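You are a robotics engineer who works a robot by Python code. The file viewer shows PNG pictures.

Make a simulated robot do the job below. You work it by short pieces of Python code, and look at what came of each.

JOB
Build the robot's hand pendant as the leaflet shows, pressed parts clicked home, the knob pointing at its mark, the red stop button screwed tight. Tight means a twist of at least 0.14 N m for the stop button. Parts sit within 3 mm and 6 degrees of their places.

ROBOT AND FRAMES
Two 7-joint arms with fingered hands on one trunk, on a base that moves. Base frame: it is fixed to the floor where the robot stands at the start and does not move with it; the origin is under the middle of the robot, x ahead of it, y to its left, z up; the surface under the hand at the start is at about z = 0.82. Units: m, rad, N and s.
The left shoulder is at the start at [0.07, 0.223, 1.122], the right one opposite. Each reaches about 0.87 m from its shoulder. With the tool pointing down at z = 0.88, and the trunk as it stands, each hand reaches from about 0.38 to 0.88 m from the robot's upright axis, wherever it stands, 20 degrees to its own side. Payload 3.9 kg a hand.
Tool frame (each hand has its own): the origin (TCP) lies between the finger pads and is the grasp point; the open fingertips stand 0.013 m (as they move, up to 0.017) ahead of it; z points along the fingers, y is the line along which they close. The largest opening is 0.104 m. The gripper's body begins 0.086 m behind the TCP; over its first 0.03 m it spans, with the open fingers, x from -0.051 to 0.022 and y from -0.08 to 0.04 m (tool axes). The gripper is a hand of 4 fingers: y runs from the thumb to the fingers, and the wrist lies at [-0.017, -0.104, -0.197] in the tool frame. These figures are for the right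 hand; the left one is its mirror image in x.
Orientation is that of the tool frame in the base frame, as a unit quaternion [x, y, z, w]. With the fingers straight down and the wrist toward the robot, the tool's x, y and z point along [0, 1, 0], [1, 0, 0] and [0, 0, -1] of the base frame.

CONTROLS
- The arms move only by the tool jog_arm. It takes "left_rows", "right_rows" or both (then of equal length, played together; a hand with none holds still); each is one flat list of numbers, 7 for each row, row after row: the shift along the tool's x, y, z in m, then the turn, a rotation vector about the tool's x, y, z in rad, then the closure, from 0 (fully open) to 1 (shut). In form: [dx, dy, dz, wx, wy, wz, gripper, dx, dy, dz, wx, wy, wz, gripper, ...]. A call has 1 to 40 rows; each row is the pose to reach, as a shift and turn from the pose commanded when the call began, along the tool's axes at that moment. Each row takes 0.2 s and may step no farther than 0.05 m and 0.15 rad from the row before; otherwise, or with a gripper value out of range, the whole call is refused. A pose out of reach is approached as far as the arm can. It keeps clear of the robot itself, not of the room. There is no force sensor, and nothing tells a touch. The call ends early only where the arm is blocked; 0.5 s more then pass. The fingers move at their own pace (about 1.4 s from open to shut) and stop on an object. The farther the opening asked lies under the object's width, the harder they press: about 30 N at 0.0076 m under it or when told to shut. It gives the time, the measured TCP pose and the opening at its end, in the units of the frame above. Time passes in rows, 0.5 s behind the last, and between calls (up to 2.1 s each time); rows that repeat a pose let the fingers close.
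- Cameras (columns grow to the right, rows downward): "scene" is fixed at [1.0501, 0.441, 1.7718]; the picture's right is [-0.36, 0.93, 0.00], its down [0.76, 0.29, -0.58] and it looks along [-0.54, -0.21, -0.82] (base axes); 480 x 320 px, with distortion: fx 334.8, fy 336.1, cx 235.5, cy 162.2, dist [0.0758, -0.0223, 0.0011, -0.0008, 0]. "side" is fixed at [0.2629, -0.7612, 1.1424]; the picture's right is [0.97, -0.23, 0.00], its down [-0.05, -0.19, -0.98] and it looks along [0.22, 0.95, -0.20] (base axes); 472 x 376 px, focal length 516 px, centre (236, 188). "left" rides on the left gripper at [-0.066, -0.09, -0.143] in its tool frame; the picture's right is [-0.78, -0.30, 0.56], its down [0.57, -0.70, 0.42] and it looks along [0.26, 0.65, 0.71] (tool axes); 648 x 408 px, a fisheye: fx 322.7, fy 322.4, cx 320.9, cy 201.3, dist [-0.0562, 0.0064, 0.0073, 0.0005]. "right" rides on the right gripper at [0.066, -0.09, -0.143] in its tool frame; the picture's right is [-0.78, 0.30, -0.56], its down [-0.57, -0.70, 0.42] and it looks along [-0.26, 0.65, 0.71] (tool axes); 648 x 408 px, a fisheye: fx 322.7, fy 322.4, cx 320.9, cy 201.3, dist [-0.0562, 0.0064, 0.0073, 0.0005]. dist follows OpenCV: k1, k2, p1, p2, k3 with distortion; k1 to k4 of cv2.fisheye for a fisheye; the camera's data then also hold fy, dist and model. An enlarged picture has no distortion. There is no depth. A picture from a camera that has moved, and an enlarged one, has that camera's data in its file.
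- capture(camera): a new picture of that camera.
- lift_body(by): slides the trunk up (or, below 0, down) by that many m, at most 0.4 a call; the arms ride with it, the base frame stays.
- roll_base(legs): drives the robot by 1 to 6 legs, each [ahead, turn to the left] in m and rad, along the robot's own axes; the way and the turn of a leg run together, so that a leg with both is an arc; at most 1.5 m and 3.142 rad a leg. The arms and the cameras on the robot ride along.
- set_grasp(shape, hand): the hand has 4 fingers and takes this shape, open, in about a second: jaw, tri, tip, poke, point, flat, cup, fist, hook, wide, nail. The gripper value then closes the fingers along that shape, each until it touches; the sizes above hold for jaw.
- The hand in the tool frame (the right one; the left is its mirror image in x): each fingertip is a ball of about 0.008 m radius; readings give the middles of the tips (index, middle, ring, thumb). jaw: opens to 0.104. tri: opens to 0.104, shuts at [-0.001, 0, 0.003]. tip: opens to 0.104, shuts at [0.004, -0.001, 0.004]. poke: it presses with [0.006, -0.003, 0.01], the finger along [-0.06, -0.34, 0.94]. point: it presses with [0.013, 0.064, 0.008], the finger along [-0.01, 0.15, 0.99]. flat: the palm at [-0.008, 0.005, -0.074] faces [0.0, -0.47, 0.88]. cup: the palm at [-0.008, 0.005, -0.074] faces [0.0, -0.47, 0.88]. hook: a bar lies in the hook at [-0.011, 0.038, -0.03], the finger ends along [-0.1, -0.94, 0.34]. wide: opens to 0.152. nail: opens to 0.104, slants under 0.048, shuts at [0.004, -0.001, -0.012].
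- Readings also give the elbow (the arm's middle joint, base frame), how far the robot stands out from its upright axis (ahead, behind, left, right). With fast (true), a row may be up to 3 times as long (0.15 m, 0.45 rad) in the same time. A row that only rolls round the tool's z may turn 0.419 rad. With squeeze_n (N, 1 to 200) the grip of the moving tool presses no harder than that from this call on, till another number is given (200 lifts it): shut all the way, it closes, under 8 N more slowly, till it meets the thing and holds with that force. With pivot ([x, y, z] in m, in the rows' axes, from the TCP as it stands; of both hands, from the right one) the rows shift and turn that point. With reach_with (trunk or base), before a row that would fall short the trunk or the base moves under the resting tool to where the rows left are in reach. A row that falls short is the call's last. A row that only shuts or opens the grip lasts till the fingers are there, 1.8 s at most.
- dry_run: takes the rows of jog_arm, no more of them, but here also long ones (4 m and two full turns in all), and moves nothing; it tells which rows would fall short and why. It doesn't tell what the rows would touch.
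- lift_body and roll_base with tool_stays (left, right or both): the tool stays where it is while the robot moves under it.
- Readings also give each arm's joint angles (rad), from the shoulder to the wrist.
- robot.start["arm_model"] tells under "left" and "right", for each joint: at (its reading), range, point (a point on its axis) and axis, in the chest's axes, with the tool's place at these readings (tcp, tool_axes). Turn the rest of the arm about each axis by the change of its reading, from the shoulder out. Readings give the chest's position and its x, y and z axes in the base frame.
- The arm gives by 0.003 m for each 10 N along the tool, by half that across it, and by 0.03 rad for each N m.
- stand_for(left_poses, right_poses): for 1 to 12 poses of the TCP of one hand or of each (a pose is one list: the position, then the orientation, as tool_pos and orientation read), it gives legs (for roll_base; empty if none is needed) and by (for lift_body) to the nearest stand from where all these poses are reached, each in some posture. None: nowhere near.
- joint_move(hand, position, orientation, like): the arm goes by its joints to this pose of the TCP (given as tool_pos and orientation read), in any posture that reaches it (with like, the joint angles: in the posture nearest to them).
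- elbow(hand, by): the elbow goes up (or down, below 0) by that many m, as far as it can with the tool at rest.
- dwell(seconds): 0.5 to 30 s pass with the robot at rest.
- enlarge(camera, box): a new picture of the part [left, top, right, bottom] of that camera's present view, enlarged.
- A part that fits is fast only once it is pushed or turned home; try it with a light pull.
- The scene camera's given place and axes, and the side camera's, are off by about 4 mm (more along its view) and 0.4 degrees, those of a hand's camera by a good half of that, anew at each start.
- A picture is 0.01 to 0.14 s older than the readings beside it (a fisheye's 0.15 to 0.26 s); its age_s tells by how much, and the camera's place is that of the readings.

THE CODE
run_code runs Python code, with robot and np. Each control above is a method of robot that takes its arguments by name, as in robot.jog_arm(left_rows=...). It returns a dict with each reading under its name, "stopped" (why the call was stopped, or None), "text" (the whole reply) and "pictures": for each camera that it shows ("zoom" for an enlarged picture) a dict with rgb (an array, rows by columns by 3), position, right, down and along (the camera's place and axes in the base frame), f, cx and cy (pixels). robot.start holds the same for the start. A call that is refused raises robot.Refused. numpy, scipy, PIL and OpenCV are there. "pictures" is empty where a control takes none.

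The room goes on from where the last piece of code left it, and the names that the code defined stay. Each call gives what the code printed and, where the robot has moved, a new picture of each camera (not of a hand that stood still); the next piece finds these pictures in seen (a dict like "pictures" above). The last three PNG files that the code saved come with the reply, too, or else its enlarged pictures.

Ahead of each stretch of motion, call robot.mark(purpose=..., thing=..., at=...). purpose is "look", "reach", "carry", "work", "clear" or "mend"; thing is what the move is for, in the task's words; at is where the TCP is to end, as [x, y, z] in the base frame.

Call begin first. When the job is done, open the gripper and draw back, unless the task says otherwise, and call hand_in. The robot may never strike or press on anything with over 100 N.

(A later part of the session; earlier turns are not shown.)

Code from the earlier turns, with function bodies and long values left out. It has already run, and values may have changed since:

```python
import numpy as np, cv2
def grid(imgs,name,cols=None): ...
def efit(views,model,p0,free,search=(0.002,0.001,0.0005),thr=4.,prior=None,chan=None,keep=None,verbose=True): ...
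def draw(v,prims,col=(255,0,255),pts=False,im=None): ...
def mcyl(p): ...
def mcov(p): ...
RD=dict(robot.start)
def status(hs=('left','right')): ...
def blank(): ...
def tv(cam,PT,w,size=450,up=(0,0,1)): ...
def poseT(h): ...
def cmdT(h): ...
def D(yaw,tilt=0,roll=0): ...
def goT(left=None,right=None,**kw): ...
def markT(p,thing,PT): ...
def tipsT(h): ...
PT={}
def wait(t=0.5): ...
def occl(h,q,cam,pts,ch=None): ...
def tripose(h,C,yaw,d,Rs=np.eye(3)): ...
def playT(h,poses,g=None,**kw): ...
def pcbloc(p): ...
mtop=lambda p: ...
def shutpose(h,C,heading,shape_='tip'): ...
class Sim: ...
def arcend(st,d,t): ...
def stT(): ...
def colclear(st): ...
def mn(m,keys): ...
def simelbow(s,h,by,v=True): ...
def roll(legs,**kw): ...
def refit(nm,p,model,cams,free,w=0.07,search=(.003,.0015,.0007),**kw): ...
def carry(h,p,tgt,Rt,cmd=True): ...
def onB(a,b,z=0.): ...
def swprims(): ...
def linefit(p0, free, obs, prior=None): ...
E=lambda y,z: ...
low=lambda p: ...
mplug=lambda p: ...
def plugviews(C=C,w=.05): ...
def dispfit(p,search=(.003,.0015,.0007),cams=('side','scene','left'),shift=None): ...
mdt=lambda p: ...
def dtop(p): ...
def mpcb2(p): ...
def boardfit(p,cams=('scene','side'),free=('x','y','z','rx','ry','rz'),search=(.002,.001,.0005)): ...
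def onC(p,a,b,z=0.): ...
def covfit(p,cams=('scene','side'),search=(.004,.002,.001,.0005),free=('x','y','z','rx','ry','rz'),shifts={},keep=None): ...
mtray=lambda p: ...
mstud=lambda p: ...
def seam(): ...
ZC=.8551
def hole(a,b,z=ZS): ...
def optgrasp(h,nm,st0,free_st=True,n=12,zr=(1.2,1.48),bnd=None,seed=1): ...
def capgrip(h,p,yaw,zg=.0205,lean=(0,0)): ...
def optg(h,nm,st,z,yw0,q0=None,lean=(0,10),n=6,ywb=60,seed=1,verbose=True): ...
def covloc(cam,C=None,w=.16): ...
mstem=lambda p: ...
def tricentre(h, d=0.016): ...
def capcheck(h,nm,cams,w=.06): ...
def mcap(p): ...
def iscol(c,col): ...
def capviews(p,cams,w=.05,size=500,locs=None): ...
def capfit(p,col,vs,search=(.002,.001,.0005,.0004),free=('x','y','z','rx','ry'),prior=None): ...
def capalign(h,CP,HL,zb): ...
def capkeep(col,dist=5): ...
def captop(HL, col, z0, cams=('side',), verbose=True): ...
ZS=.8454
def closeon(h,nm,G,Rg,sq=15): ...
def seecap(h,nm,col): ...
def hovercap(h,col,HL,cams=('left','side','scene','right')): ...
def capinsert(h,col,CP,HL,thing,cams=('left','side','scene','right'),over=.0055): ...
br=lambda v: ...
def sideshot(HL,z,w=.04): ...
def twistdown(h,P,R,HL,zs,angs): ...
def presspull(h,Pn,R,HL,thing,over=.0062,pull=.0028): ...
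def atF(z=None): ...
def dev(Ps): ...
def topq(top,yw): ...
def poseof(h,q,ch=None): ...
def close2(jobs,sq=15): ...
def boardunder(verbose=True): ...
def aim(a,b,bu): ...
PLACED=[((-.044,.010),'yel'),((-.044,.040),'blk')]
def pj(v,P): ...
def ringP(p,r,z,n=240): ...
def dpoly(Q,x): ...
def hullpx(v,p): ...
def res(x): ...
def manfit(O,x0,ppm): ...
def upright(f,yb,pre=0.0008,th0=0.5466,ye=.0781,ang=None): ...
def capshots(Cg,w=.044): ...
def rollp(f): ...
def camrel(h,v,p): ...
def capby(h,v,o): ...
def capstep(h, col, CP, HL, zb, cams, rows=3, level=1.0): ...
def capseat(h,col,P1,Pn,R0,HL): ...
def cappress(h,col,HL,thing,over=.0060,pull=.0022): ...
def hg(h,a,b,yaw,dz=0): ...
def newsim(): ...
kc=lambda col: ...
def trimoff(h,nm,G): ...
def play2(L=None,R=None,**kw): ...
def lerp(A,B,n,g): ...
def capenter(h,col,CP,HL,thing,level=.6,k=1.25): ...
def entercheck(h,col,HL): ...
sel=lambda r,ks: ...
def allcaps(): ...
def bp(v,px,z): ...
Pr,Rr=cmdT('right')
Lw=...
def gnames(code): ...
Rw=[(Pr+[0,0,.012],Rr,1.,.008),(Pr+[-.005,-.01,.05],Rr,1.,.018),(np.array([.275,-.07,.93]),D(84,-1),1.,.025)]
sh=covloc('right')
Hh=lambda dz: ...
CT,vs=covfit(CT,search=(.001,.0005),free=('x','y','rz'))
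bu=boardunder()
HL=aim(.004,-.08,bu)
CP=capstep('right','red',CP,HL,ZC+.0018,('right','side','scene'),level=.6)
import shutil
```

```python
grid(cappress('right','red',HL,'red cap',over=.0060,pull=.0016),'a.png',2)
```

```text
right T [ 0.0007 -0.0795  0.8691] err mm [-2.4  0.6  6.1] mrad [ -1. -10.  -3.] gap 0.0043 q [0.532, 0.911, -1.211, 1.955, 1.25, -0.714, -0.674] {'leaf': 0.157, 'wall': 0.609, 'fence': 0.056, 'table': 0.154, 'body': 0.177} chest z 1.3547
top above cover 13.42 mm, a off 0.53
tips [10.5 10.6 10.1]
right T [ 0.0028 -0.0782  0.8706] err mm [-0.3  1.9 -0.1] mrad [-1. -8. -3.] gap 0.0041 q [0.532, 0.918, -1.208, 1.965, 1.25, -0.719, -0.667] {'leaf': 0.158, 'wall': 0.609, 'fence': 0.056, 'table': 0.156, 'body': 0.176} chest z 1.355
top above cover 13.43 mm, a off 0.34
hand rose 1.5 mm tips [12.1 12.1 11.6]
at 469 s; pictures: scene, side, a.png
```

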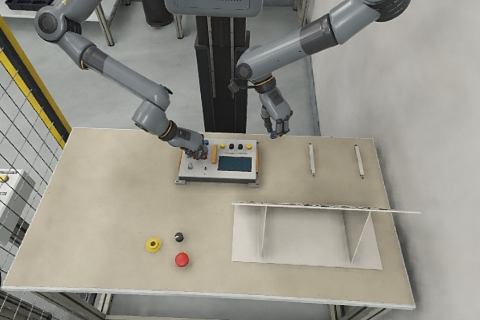

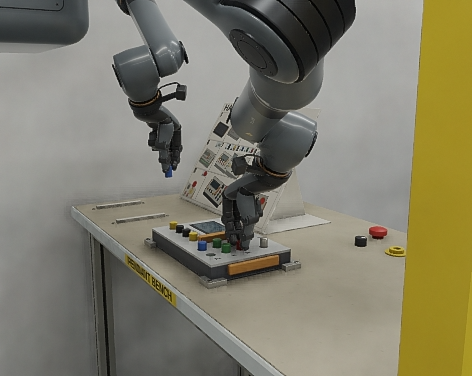

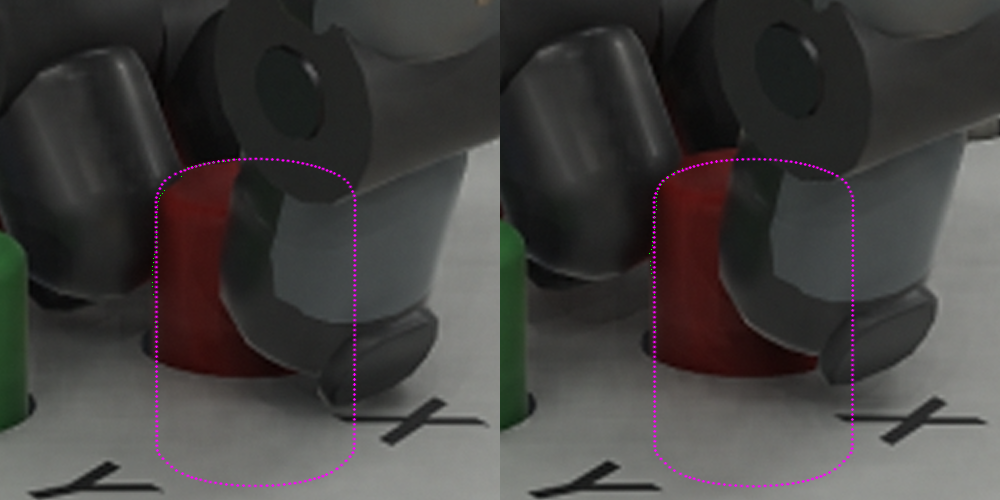

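```python
PLACED.append(((.004,-.08),'red'))
ims=[]
PT['knob']=refit('knob',dict(PT['knob'],z=.8212,h=.0168,r=.0119),mcyl,('scene','side'),['x','y','h'],w=.06)
grid(ims,'a.png',2); print(PT['knob'])
KA=-62.6
def knobgrip(p,yaw,zg=.0135): return tripose('right',np.array([p['x'],p['y'],p['z']+zg]),yaw,.024)
Pr,Rr=cmdT('right'); Pl,Rl=cmdT('left')
pts=[onC(CT,-.056,-.08)+[0,0,z] for z in(.001,.011)]
for yk in(10,18,26):
    s=Sim(); G,Rg=knobgrip(PT['knob'],yk); print('yk',yk)
    r=s.jog('right',[(Pr+[0,0,.04],Rr),(np.array([.12,-.09,.93]),D(55,-1)),(G+[-.02,0,.06],Rg),(G+[0,0,.025],Rg),(G,Rg)],True)
    r=s.jog('left',[hg('left',-.056,-.08,0,.055),hg('left',-.056,-.08,0,0)],True)
    print('   ',sel(r,('l.lim','l.body','arms')),[occl(h,s.q[h],c,pts) for h in('right','left') for c in('side','scene')])
    s.jog('left',[hg('left',-.056,-.08,0,.055),(np.array([-.04,.2,.97]),D(45,-1))],False)
    X=onC(CT,.05,-.04); Gs,Rs=knobgrip(dict(x=X[0],y=X[1],z=ZC+.001),yk-KA)
    r=s.jog('right',[(G+[0,0,.06],Rg),(Gs+[0,0,.04],Rs),(Gs,Rs)],True)
    print('   ',sel(r,('r.fence','r.lim','r.leaf','arms')),[occl('right',s.q['right'],c,[X+[0,0,.004],X+[0,0,.012]]) for c in('side','scene')])
```

```text
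knob {'x': 0.277, 'y': -0.0959, 'h': 0.017} ['scene n=114 med=0.09', 'side n=112 med=0.04']
{'x': np.float64(0.2770102965080354), 'y': np.float64(-0.09586763526792368), 'z': 0.8212, 'r': 0.0119, 'h': np.float64(0.01699063888516693), 'b': 0.0005, 'rz': np.float64(0.0)}
yk 10
jog right q=[0.62, 0.27, -0.92, 1.01, 0.2, -0.71, 0.81] elb=[-0.12 -0.28  1.14] {'r.fence': 0.043}
jog left q=[1.33, 0.2, -1.94, 1.8, -2.62, 1.42, -0.88] elb=[-0.02  0.16  1.28] {'l.body': 0.039, 'arms': 0.06}
    {'l.lim': 0.24, 'l.body': 0.039, 'arms': 0.06} [[0.13, 0.124], [0.029, 0.032], [0.024, 0.018], [-0.011, -0.008]]
jog right q=[0.51, 0.78, -1.2, 1.89, 0.84, -0.68, -0.14] elb=[-0.17 -0.42  1.17] {'l.lim': 0.16}
    {'r.fence': 0.074, 'r.lim': 0.52, 'r.leaf': 0.081, 'arms': 0.144} [[0.002, -0.004], [-0.005, -0.009]]
yk 18
jog right q=[0.64, 0.31, -0.94, 1.02, 0.35, -0.65, 0.62] elb=[-0.12 -0.29  1.14] {'r.fence': 0.043}
jog left q=[1.33, 0.2, -1.94, 1.8, -2.62, 1.42, -0.88] elb=[-0.02  0.16  1.28] {'l.body': 0.039}
    {'l.lim': 0.24, 'l.body': 0.039, 'arms': 0.073} [[0.135, 0.129], [0.038, 0.041], [0.024, 0.018], [-0.011, -0.008]]
jog right q=[0.57, 0.78, -1.22, 1.86, 1.04, -0.7, -0.36] elb=[-0.15 -0.42  1.18] {'l.lim': 0.16}
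    {'r.fence': 0.075, 'r.lim': 0.54, 'r.leaf': 0.08, 'arms': 0.148} [[0.004, -0.001], [-0.001, -0.004]]
yk 26
jog right q=[0.67, 0.35, -0.98, 1.03, 0.54, -0.6, 0.41] elb=[-0.11 -0.3   1.15] {'r.fence': 0.043}
jog left q=[1.33, 0.2, -1.94, 1.8, -2.62, 1.42, -0.88] elb=[-0.02  0.16  1.28] {'l.body': 0.039}
    {'l.lim': 0.24, 'l.body': 0.039, 'arms': 0.085} [[0.144, 0.138], [0.049, 0.051], [0.024, 0.018], [-0.011, -0.008]]
jog right q=[0.62, 0.77, -1.22, 1.82, 1.21, -0.74, -0.58] elb=[-0.14 -0.41  1.19] {'l.lim': 0.16}
    {'r.fence': 0.08, 'r.lim': 0.58, 'r.leaf': 0.079, 'arms': 0.152} [[0.007, 0.003], [0.004, 0.001]]
at 469 s; pictures: a.png
```

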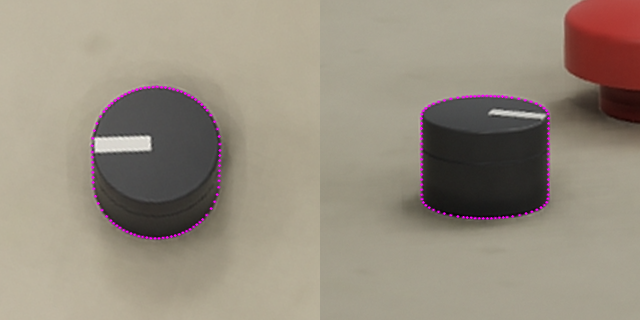

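```python
GK=knobgrip(PT['knob'],18); G,Rg=GK
markT('clear','red cap',np.array([.12,-.09,.93]))
A=(Pr+[.001,-.001,.035],Rr)
R=[(Pr+[0,0,-.0012],Rr,.88),(Pr+[0,0,-.0005],Rr,.88),(Pr+[0,0,.008],Rr,.88),(*A,.86)]+lerp(A,(np.array([.12,-.09,.93]),D(58,-1)),5,.66)
play2(None,R,quiet=True)
Hh=lambda dz: hg('left',-.056,-.080,0,ZC-ZS+dz)
markT('carry','blue cap',Hh(.004)[0])
goT(right=[(G+[-.02,0,.06],Rg,.66,.035),(G+[0,0,.025],Rg,.66,.016),(G+[0,0,.006],Rg,.66,.009),(G,Rg,.66,.004)],
    left=[(Hh(.048)[0]+[0,.02,0],Hh(0)[1],1.,.032),(Hh(.022)[0],Hh(0)[1],1.,.016),(*Hh(.0045),1.,.007)],squeeze_n=11)
wait()
CT,vs=covfit(CT,search=(.001,.0005),free=('x','y','rz'))
bu=boardunder(); HL=aim(-.056,-.08,bu)
q,im=captop(dict(hole(.004,-.08,ZS),y=hole(.004,-.08,ZS)['y']+bu[1]),'red',ZS)
p=PT['knob']; v=tv('right',(p['x'],p['y'],.83),.06,500); grid([im,draw(v,mcyl(p),im=br(v))],'b.png',2)
CP=hovercap('left','blu',HL,('left','side','scene'))
```

```text
left T [-0.0584 -0.0803  0.8864] err mm [-0.5 -0.3  1.1] mrad [-4. -5.  5.] gap 0.0075 q [1.361, 0.218, -1.923, 1.841, -2.595, 1.431, -0.867] {'leaf': 0.21, 'wall': 0.331, 'fence': 0.401, 'table': 0.175, 'body': 0.062} chest z 1.3572
right T [ 0.2735 -0.0929  0.8392] err mm [-2.   2.2  1. ] mrad [-1. -5. -2.] gap 0.0338 q [0.639, 0.297, -0.932, 1.005, 0.344, -0.644, 0.613] {'leaf': 0.117, 'wall': 0.623, 'fence': 0.214, 'table': 0.109, 'body': 0.103} chest z 1.3572
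{'x': 0.0, 'y': 0.0012, 'rz': -0.0015} ['scene n=747 med=0.16', 'scene n=928 med=0.13', 'side n=717 med=0.17', 'side n=750 med=0.17']
board vs cover mm [0.51 0.3 ] mrad -0.1 [[0.5, 0.3], [0.5, 0.3], [0.6, 0.3], [0.5, 0.3], [0.5, 0.3], [0.5, 0.3], [0.5, 0.3], [0.5, 0.3], [0.4, 0.3]]
stem off hole mm [0.5 0.3]
top above cover 13.29 mm, a off 0.37
{'x': -0.0003, 'y': -0.0018, 'z': 0.0003} ['left n=515 med=0.09']
shift [ 0.28  1.78 -0.28] tool [1.78 0.28 0.28]
{'x': -0.0562, 'y': -0.0785, 'z': 0.8608, 'rx': -0.0369, 'ry': 0.0249} ['left n=73 med=0.15', 'side n=89 med=0.05', 'scene n=1 med=0.46']
to hole mm [-0.3  0.1  5.7] TCP over bottom 25.6
at 475 s; pictures: scene, right, left, side, b.png, a.png
```

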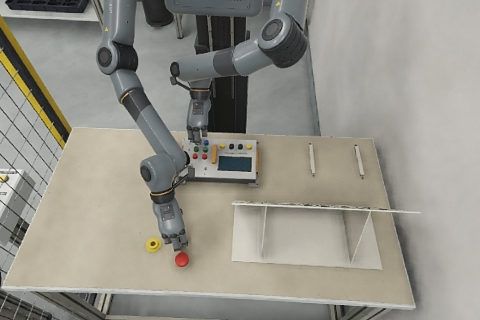

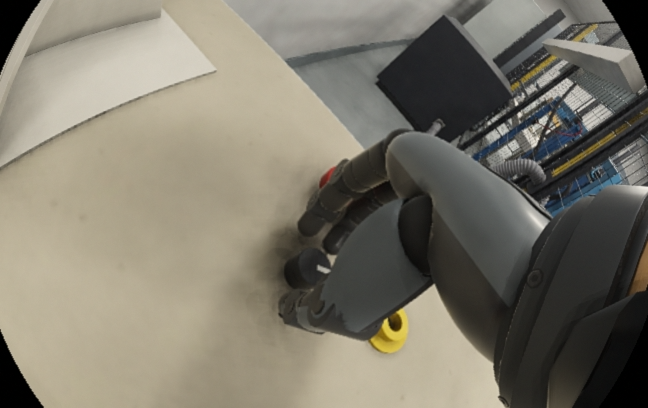

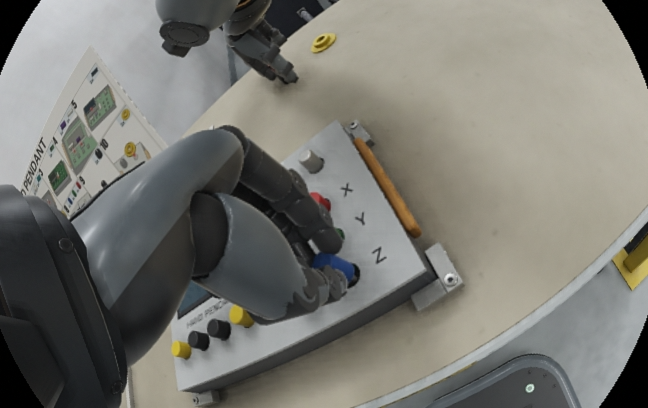

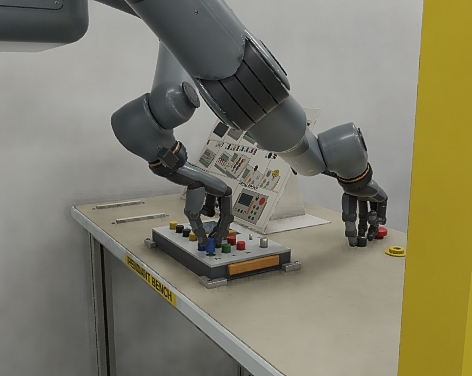

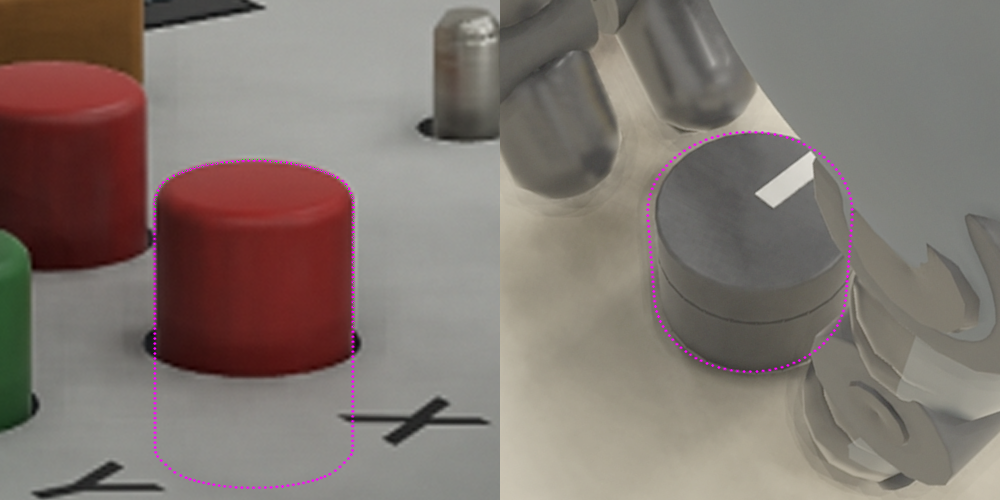

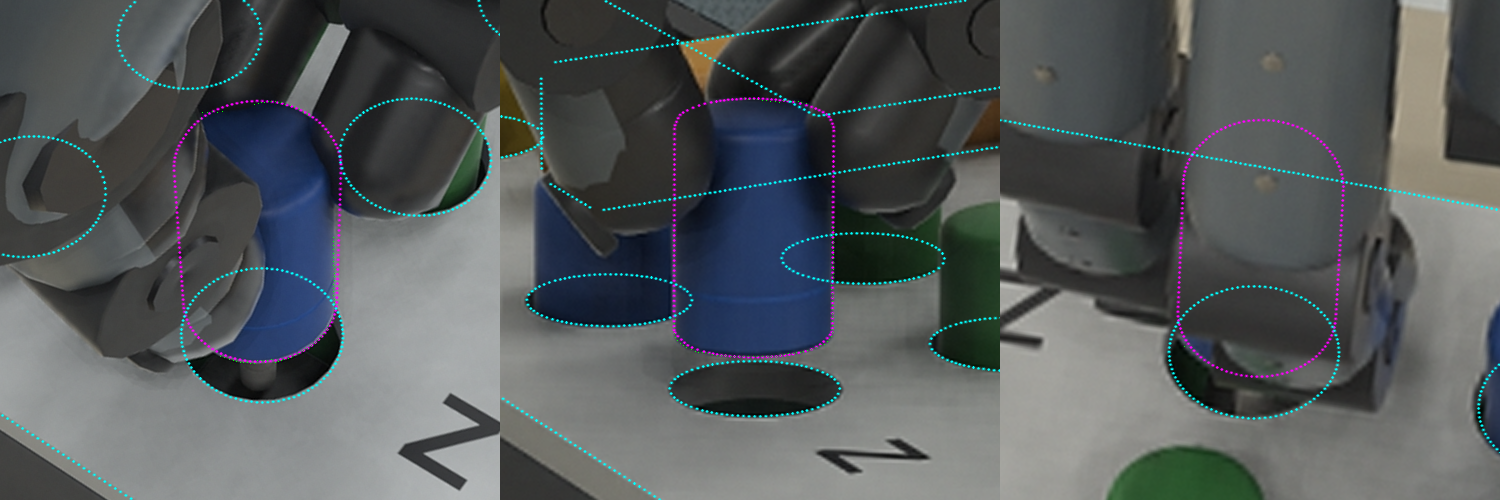

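```python
markT('carry','blue cap',np.array([HL['x'],HL['y'],.882]))
CP=capstep('left','blu',CP,HL,ZC+.0018,('left','side'),level=.5)
shutil.copy('a.png','c.png')
if max(abs(CP['x']-HL['x']),abs(CP['y']-HL['y']))<.0013 and abs(CP['z']-ZC-.0018)<.0015:
    C2,P1,Pn,R0,e=capenter('left','blu',CP,HL,'blue cap',level=0.,k=1.1)
    if C2['z']<ZC-.0010 and e[2]<2.2 and abs(C2['ry'])<.07:
        q,im=capseat('left','blu',P1,Pn,R0,HL); grid([im,sideshot(HL,ZS)],'b.png',2)
```

```text
{'x': 0.0002, 'y': -0.0004, 'z': 0.0013} ['left n=502 med=0.09']
shift [-0.18  0.42 -1.27] tool [ 0.4  -0.21  1.27]
{'x': -0.0564, 'y': -0.0794, 'z': 0.857, 'rx': -0.0144, 'ry': 0.0132} ['left n=64 med=0.12', 'side n=89 med=0.10']
to hole mm [-0.5 -0.9  1.9]
left T [-0.0598 -0.0792  0.8834] err mm [-1.9  1.3  2.1] mrad [-6.  2.  5.] gap 0.0075 q [1.344, 0.204, -1.92, 1.819, -2.601, 1.449, -0.887] {'leaf': 0.209, 'wall': 0.33, 'fence': 0.398, 'table': 0.17, 'body': 0.064} chest z 1.3558
{'x': -0.0571, 'z': 0.856, 'ry': 0.0097} ['side n=110 med=0.08']
to hole mm [-1.3  0.9] err [-1.4 -0.3  1.5]
at 478 s; pictures: scene, left, side, c.png, a.png
```

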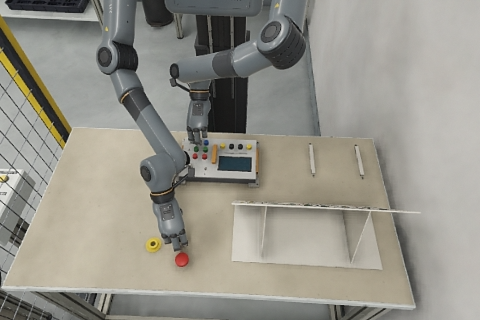

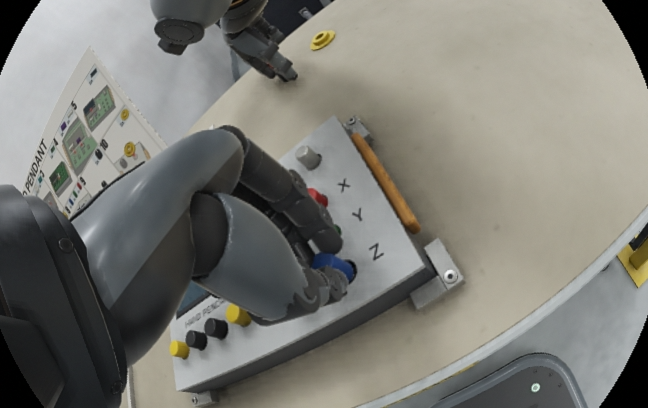

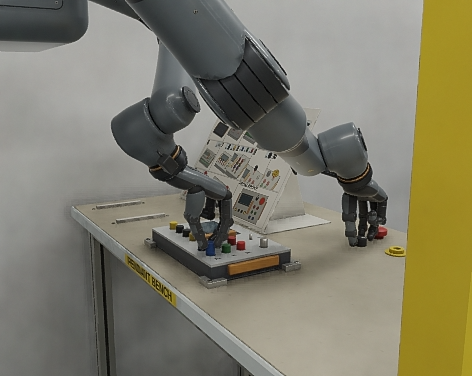

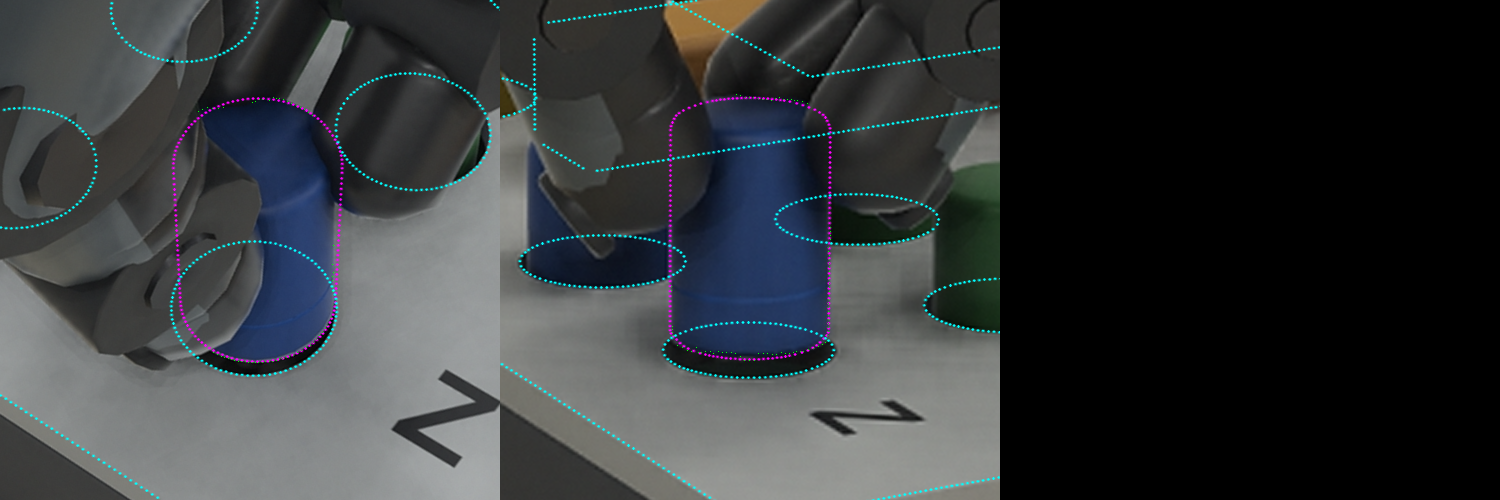

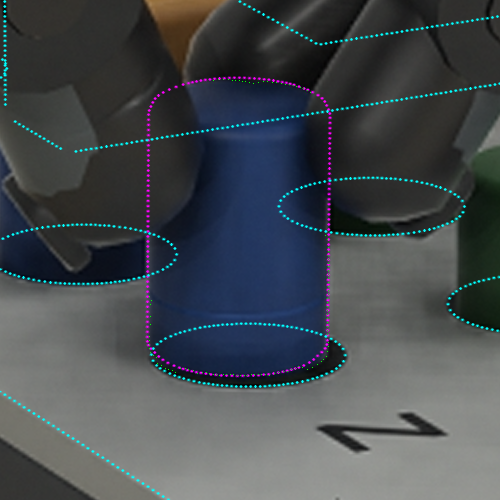

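```python
Cg=dict(HL,x=HL['x']-.0006,y=HL['y']+.0012,z=ZC+.0002,rx=0,ry=0.0,rz=0)
vs=capviews(Cg,('left','side'),w=.036,size=700); C2=efit(vs,mcap,Cg,['x','y','z','rx','ry'],search=(.0015,.0008,.0004),keep=kc('blu'),prior=dict(rx=.04,ry=.04),thr=2.5)
print(np.round([(C2['x']-HL['x'])*1e3,(C2['y']-HL['y'])*1e3,(C2['z']-ZC)*1e3],1))
grid([draw(v,mcov(CT),(0,255,255),im=draw(v,mcap(C2),im=br(v))) for v in vs],'a.png',2)
```

```text
{'x': -0.0003, 'y': -0.0002, 'z': 0.0004} ['left n=490 med=0.08']
shift [ 0.32  0.2  -0.41] tool [0.19 0.31 0.42]
{'x': -0.056, 'y': -0.0766, 'z': 0.8551, 'rx': 0.0025, 'ry': 0.017} ['left n=104 med=0.09', 'side n=78 med=0.03']
[-0.2  2.  -0. ]
at 478 s; pictures: a.png
```

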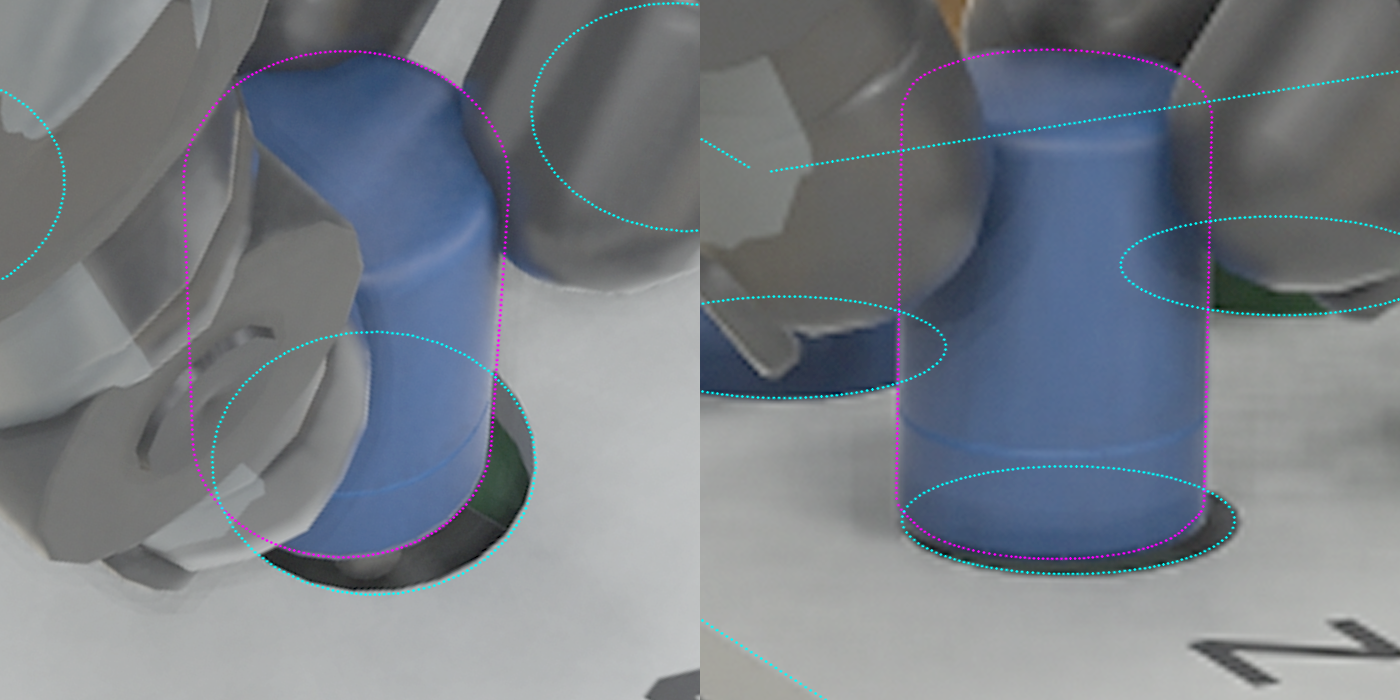

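```python
P0,R0=cmdT('left'); d=np.array([.0002,-.0018,0])
markT('work','blue cap',P0+d)
playT('left',[(P0+d*.3+[0,0,.0016],R0),(P0+d+[0,0,.0024],R0)],g=[1.]*2,quiet=True); wait()
Cg=dict(HL,z=ZC+.0006,rx=0,ry=0.0,rz=0)
vs=capviews(Cg,('left','side'),w=.036,size=700); CP=efit(vs,mcap,Cg,['x','y','z','rx','ry'],search=(.002,.001,.0004),keep=kc('blu'),prior=dict(rx=.04,ry=.04),thr=2.5)
print(np.round([(CP['x']-HL['x'])*1e3,(CP['y']-HL['y'])*1e3,(CP['z']-ZC)*1e3],1)); status(('left',))
grid([draw(v,mcov(CT),(0,255,255),im=draw(v,mcap(CP),im=br(v))) for v in vs],'a.png',2)
```

```text
{'x': -0.0007, 'y': -0.0011, 'z': 0.0001} ['left n=496 med=0.09']
shift [ 0.71  1.12 -0.14] tool [1.12 0.71 0.18]
{'x': -0.0549, 'y': -0.0788, 'z': 0.8558, 'rx': 0.001, 'ry': 0.0108} ['left n=80 med=0.06', 'side n=83 med=0.07']
[ 1.  -0.3  0.7]
left T [-0.0567 -0.0806  0.8815] err mm [0.4 0.7 1.5] mrad [-4.  0.  5.] gap 0.0068 q [1.344, 0.204, -1.922, 1.815, -2.601, 1.445, -0.887] {'leaf': 0.207, 'wall': 0.33, 'fence': 0.398, 'table': 0.169, 'body': 0.066} chest z 1.3558
at 479 s; pictures: scene, side, a.png
```

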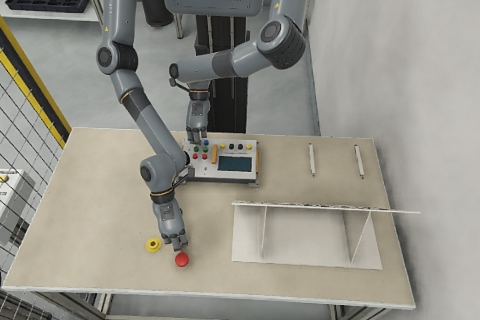

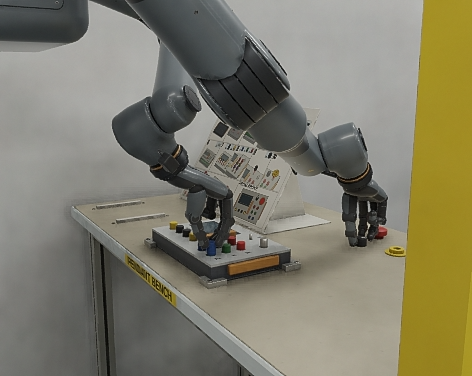

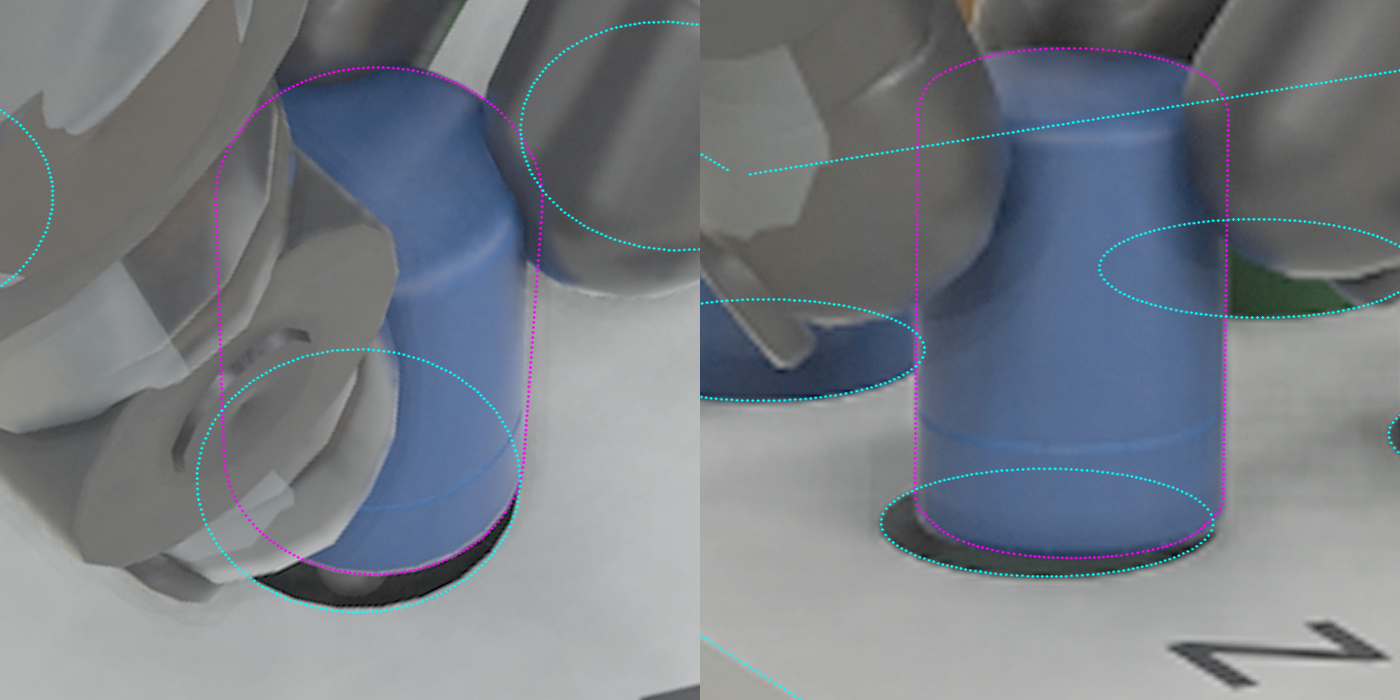

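```python
C2,P1,Pn,R0,e=capenter('left','blu',CP,HL,'blue cap',level=0.,k=.8)
if C2['z']<ZC-.0010 and e[2]<2.4 and abs(C2['ry'])<.07:
    q,im=capseat('left','blu',P1,Pn,R0,HL); grid([im,sideshot(HL,ZS)],'b.png',2)
```

```text
{'x': -0.0558, 'z': 0.8532, 'ry': 0.0062} ['side n=56 med=0.02']
to hole mm [ 0.1 -1.9] err [-1.5  1.2  1. ]
left T [-0.0597 -0.0807  0.8707] err mm [-1.8  0.4  2.5] mrad [-0. -2. -1.] gap 0.0078 q [1.332, 0.182, -1.941, 1.784, -2.611, 1.433, -0.881] {'leaf': 0.204, 'wall': 0.33, 'fence': 0.398, 'table': 0.16, 'body': 0.073} chest z 1.357
tips [12.4 11.8 12.6]
top above cover 13.99 mm, a off 0.13
at 482 s; pictures: scene, left, side, a.png, b.png
```

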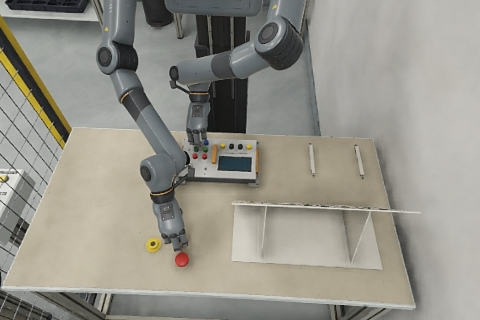

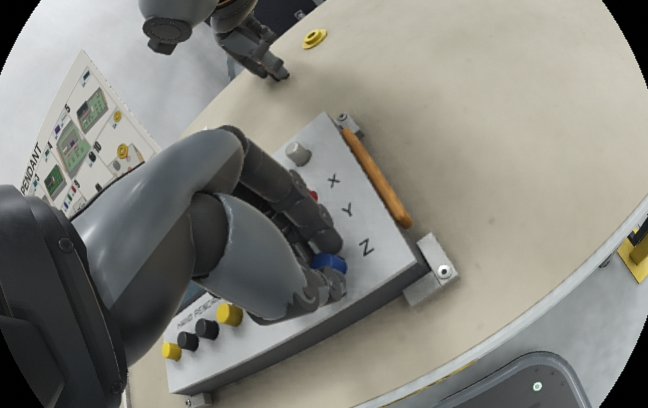

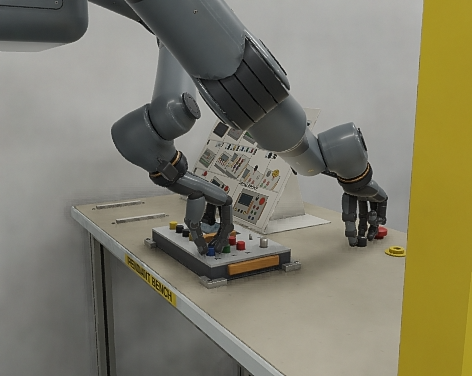

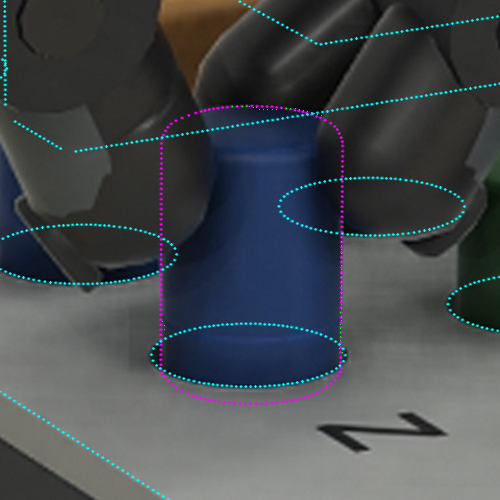

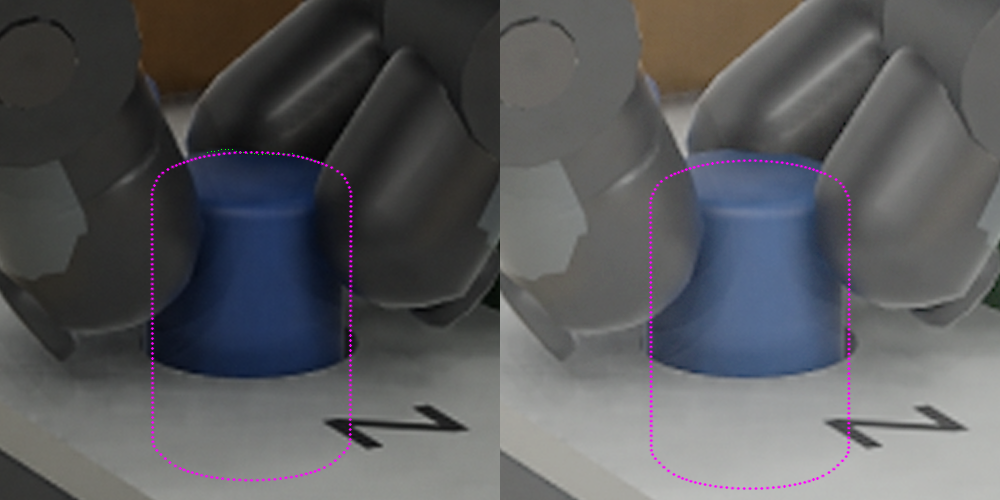

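```python
grid(cappress('left','blu',HL,'blue cap',over=.0065,pull=.0016),'a.png',2)
```

```text
left T [-0.059  -0.0807  0.8692] err mm [-1.2  0.4  6. ] mrad [-1. -4.  2.] gap 0.0072 q [1.328, 0.178, -1.944, 1.777, -2.615, 1.433, -0.88] {'leaf': 0.203, 'wall': 0.328, 'fence': 0.399, 'table': 0.158, 'body': 0.074} chest z 1.3574
top above cover 13.00 mm, a off 0.07
tips [10.  10.8 11.1]
left T [-0.0594 -0.0798  0.8711] err mm [-1.5  1.3  0.3] mrad [ 1. -0. -1.] gap 0.0067 q [1.333, 0.183, -1.943, 1.789, -2.609, 1.433, -0.878] {'leaf': 0.205, 'wall': 0.33, 'fence': 0.398, 'table': 0.159, 'body': 0.072} chest z 1.3558
top above cover 13.68 mm, a off 0.13
hand rose 1.9 mm tips [12.6 11.8 13. ]
at 484 s; pictures: scene, side, a.png
```

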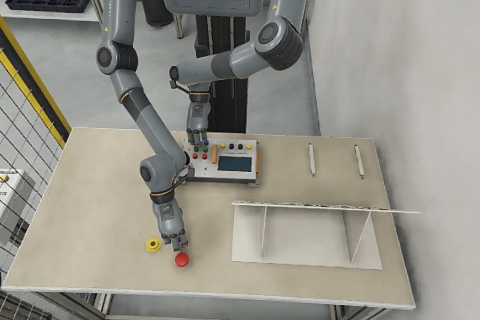

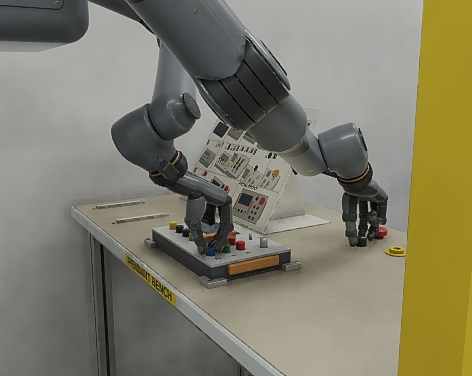

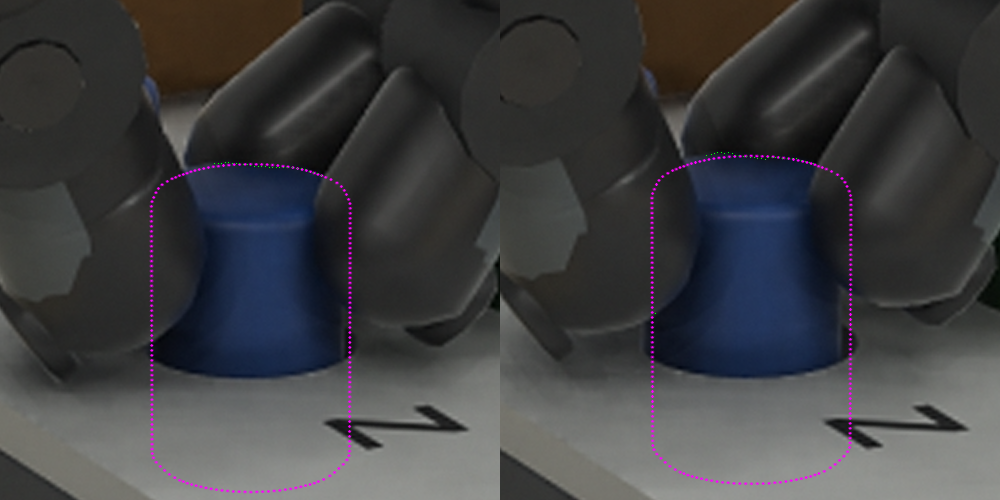

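```python
PLACED.append(((-.056,-.08),'blu'))
Pl,Rl=cmdT('left'); Pr,Rr=cmdT('right'); X=onC(CT,.05,-.04); Xs=onC(CT,.046,-.09)
for park,py in(((-.03,.14,.95),15),((-.04,.17,.95),20),((-.04,.2,.96),20)):
    s=Sim(); r=s.jog('left',[(Pl+[0,0,.04],Rl),(np.array(park),D(py,-1))],True)
    Gs,Rs=knobgrip(dict(x=X[0],y=X[1],z=ZC+.001),18-KA)
    r=s.jog('right',[(Pr+[0,0,.06],Rr),(Gs+[0,0,.04],Rs),(Gs,Rs)],False); o=[r['arms']]
    for yaw in(100,60,20,-20,-50):
        r=s.jog('right',[(Xs+[0,0,.035],D(yaw,-1))],True); o.append(r['arms'])
    Pp,Rp=np.array(park),D(py,-1); c=Pp+Rp@[-.066,-.09,-.143]; al=Rp@[.26,.65,.71]
    print(o,[np.round(np.degrees(np.arccos(al@(x-c)/np.linalg.norm(x-c)/np.linalg.norm(al)))) for x in(X,Xs)])
blank()
```

```text
jog left q=[1.56, 0.9, -2.17, 2.34, -2.68, 1.32, -0.71] elb=[-0.04  0.34  1.4 ] {'l.body': 0.045, 'l.lim': 0.17}
jog right q=[0.68, 0.89, -1.2, 1.84, 1.52, -0.83, -0.94] elb=[-0.14 -0.43  1.22] {'l.body': 0.061, 'l.lim': 0.17, 'r.fence': 0.068}
jog right q=[0.36, 0.9, -1.1, 2.02, 0.65, -0.69, 0.1] elb=[-0.21 -0.45  1.18] {'l.body': 0.061, 'l.lim': 0.17, 'r.fence': 0.049}
jog right q=[0.01, 0.58, -0.91, 1.99, -0.08, -1.0, 0.76] elb=[-0.3  -0.38  1.1 ] {'l.body': 0.061, 'l.lim': 0.17, 'r.fence': 0.057}
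jog right q=[-0.09, 0.23, -0.87, 1.83, -0.54, -1.37, 1.26] elb=[-0.33 -0.29  1.07] {'l.body': 0.061, 'l.lim': 0.17, 'arms': 0.035}
jog right q=[-0.06, -0.01, -0.8, 1.63, -0.71, -1.63, 1.61] elb=[-0.31 -0.22  1.07] {'l.body': 0.061, 'l.lim': 0.17, 'r.body': 0.021, 'arms': 0.003}
[0.116, 0.133, 0.159, 0.086, 0.035, 0.003] [np.float64(44.0), np.float64(52.0)]
jog left q=[1.56, 0.97, -2.23, 2.38, -2.71, 1.34, -0.65] elb=[-0.05  0.35  1.41] {'l.body': 0.042, 'l.lim': 0.13}
jog right q=[0.68, 0.89, -1.2, 1.84, 1.52, -0.83, -0.94] elb=[-0.14 -0.43  1.22] {'l.body': 0.06, 'l.lim': 0.13, 'r.fence': 0.068}
jog right q=[0.36, 0.9, -1.1, 2.02, 0.65, -0.69, 0.1] elb=[-0.21 -0.45  1.18] {'l.body': 0.06, 'l.lim': 0.13, 'r.fence': 0.049}
jog right q=[0.01, 0.58, -0.91, 1.99, -0.08, -1.0, 0.76] elb=[-0.3  -0.38  1.1 ] {'l.body': 0.06, 'l.lim': 0.13, 'r.fence': 0.057}
jog right q=[-0.09, 0.23, -0.87, 1.83, -0.54, -1.37, 1.26] elb=[-0.33 -0.29  1.07] {'l.body': 0.06, 'l.lim': 0.13, 'arms': 0.057}
jog right q=[-0.06, -0.01, -0.8, 1.63, -0.71, -1.63, 1.61] elb=[-0.31 -0.22  1.07] {'l.body': 0.06, 'l.lim': 0.13, 'r.body': 0.021, 'arms': 0.02}
[0.151, 0.167, 0.182, 0.108, 0.057, 0.02] [np.float64(51.0), np.float64(59.0)]
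jog left q=[1.63, 1.09, -2.32, 2.43, -2.76, 1.27, -0.67] elb=[-0.07  0.38  1.43] {'l.body': 0.041, 'l.lim': 0.08}
jog right q=[0.68, 0.89, -1.2, 1.84, 1.52, -0.83, -0.94] elb=[-0.14 -0.43  1.22] {'l.lim': 0.08, 'r.fence': 0.068}
jog right q=[0.36, 0.9, -1.1, 2.02, 0.65, -0.69, 0.1] elb=[-0.21 -0.45  1.18] {'l.lim': 0.08, 'r.fence': 0.049}
jog right q=[0.01, 0.58, -0.91, 1.99, -0.08, -1.0, 0.76] elb=[-0.3  -0.38  1.1 ] {'l.lim': 0.08, 'r.fence': 0.057}
jog right q=[-0.09, 0.23, -0.87, 1.83, -0.54, -1.37, 1.26] elb=[-0.33 -0.29  1.07] {'l.lim': 0.08}
jog right q=[-0.06, -0.01, -0.8, 1.63, -0.71, -1.63, 1.61] elb=[-0.31 -0.22  1.07] {'l.lim': 0.08, 'r.body': 0.021, 'arms': 0.048}
[0.181, 0.198, 0.212, 0.139, 0.088, 0.048] [np.float64(55.0), np.float64(63.0)]
at 484 s; pictures: a.png
```

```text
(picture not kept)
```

```python
p=PT['knob']; v=tv('right',(p['x'],p['y'],.83),.06,500)
q=efit([v],mcyl,p,['x','y'],search=(.002,.001,.0005),keep=kc('blk'),thr=2.5); dk=np.array([q['x']-p['x'],q['y']-p['y'],0]); print(dk)
Pm,_=poseT('right'); off=Pm-GK[0]-dk*.8; print('off',np.round(off*1e3,1)); assert np.abs(off).max()<.004
Pr2=Pr-.8*off
markT('reach','knob',GK[0])
A=(Pl+[0,.002,.035],Rl); B=(np.array([-.02,.15,.95]),D(18,-1))
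L=[(Pl+[-.0005,0,-.001],Rl,.87),(Pl+[-.0005,0,-.0005],Rl,.87),(Pl+[-.0005,0,.008],Rl,.87),(*A,.85)]+lerp(A,B,7,.6)
R=[(Pr2,Rr,.70)]*2+[(Pr2,Rr,1.)]*9
play2(L,R,squeeze_n=15); wait()
print(np.round((tipsT('right')-[p['x'],p['y'],p['z']])*1e3,1)[[0,1,3]].tolist())
allcaps()
vs=[tv(c,(p['x'],p['y'],.83),.06,500) for c in('right','side','scene')]; grid([draw(v,mcyl(p),im=br(v)) for v in vs],'b.png',3)
```

```text
{'x': 0.2766, 'y': -0.0967} ['right n=20 med=0.01']
[-0.0004 -0.0008  0.    ]
off [-0.6  2.3  0.8]
left T [-0.0227  0.1497  0.9505] err mm [-2.7 -0.3  0.5] mrad [-5. -6.  0.] gap 0.0406 q [1.557, 0.944, -2.169, 2.328, -2.669, 1.314, -0.705] {'leaf': 0.181, 'wall': 0.169, 'fence': 0.603, 'table': 0.236, 'body': 0.071} chest z 1.3557
right T [ 0.2753 -0.0956  0.8396] err mm [-0.7  1.3  2.1] mrad [-1. -5. -2.] gap 0.0153 q [0.639, 0.3, -0.93, 1.005, 0.349, -0.641, 0.607] {'leaf': 0.118, 'wall': 0.625, 'fence': 0.213, 'table': 0.108, 'body': 0.104} chest z 1.3557
[[11.3, 12.6, 14.5], [15.5, -6.0, 14.2], [-18.2, -3.8, 14.6]]
board vs cover mm [-0.21  0.05] mrad -4.2 [[-0.7, -0.2], [-0.3, -0.2], [-0.2, 0.2], [-0.0, 0.2], [0.1, 0.2], [0.2, 0.2], [-0.4, 0.1], [-0.4, 0.2], [-0.5, 0.2], [-0.5, 0.3], [-0.6, 0.1], [-0.6, 0.3]]
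(-0.044, 0.01) yel 13.31; (-0.044, 0.04) blk 13.27; (-0.044, 0.07) blk 13.26; (-0.044, 0.1) yel 13.29; (0.004, -0.048) red 13.36; (-0.026, -0.048) grn 13.37; (-0.026, -0.08) grn 13.31; (-0.056, -0.048) blu 13.34; (0.004, -0.08) red 13.27; (-0.056, -0.08) blu 13.32;
at 487 s; pictures: scene, right, left, side, a.png, b.png
```

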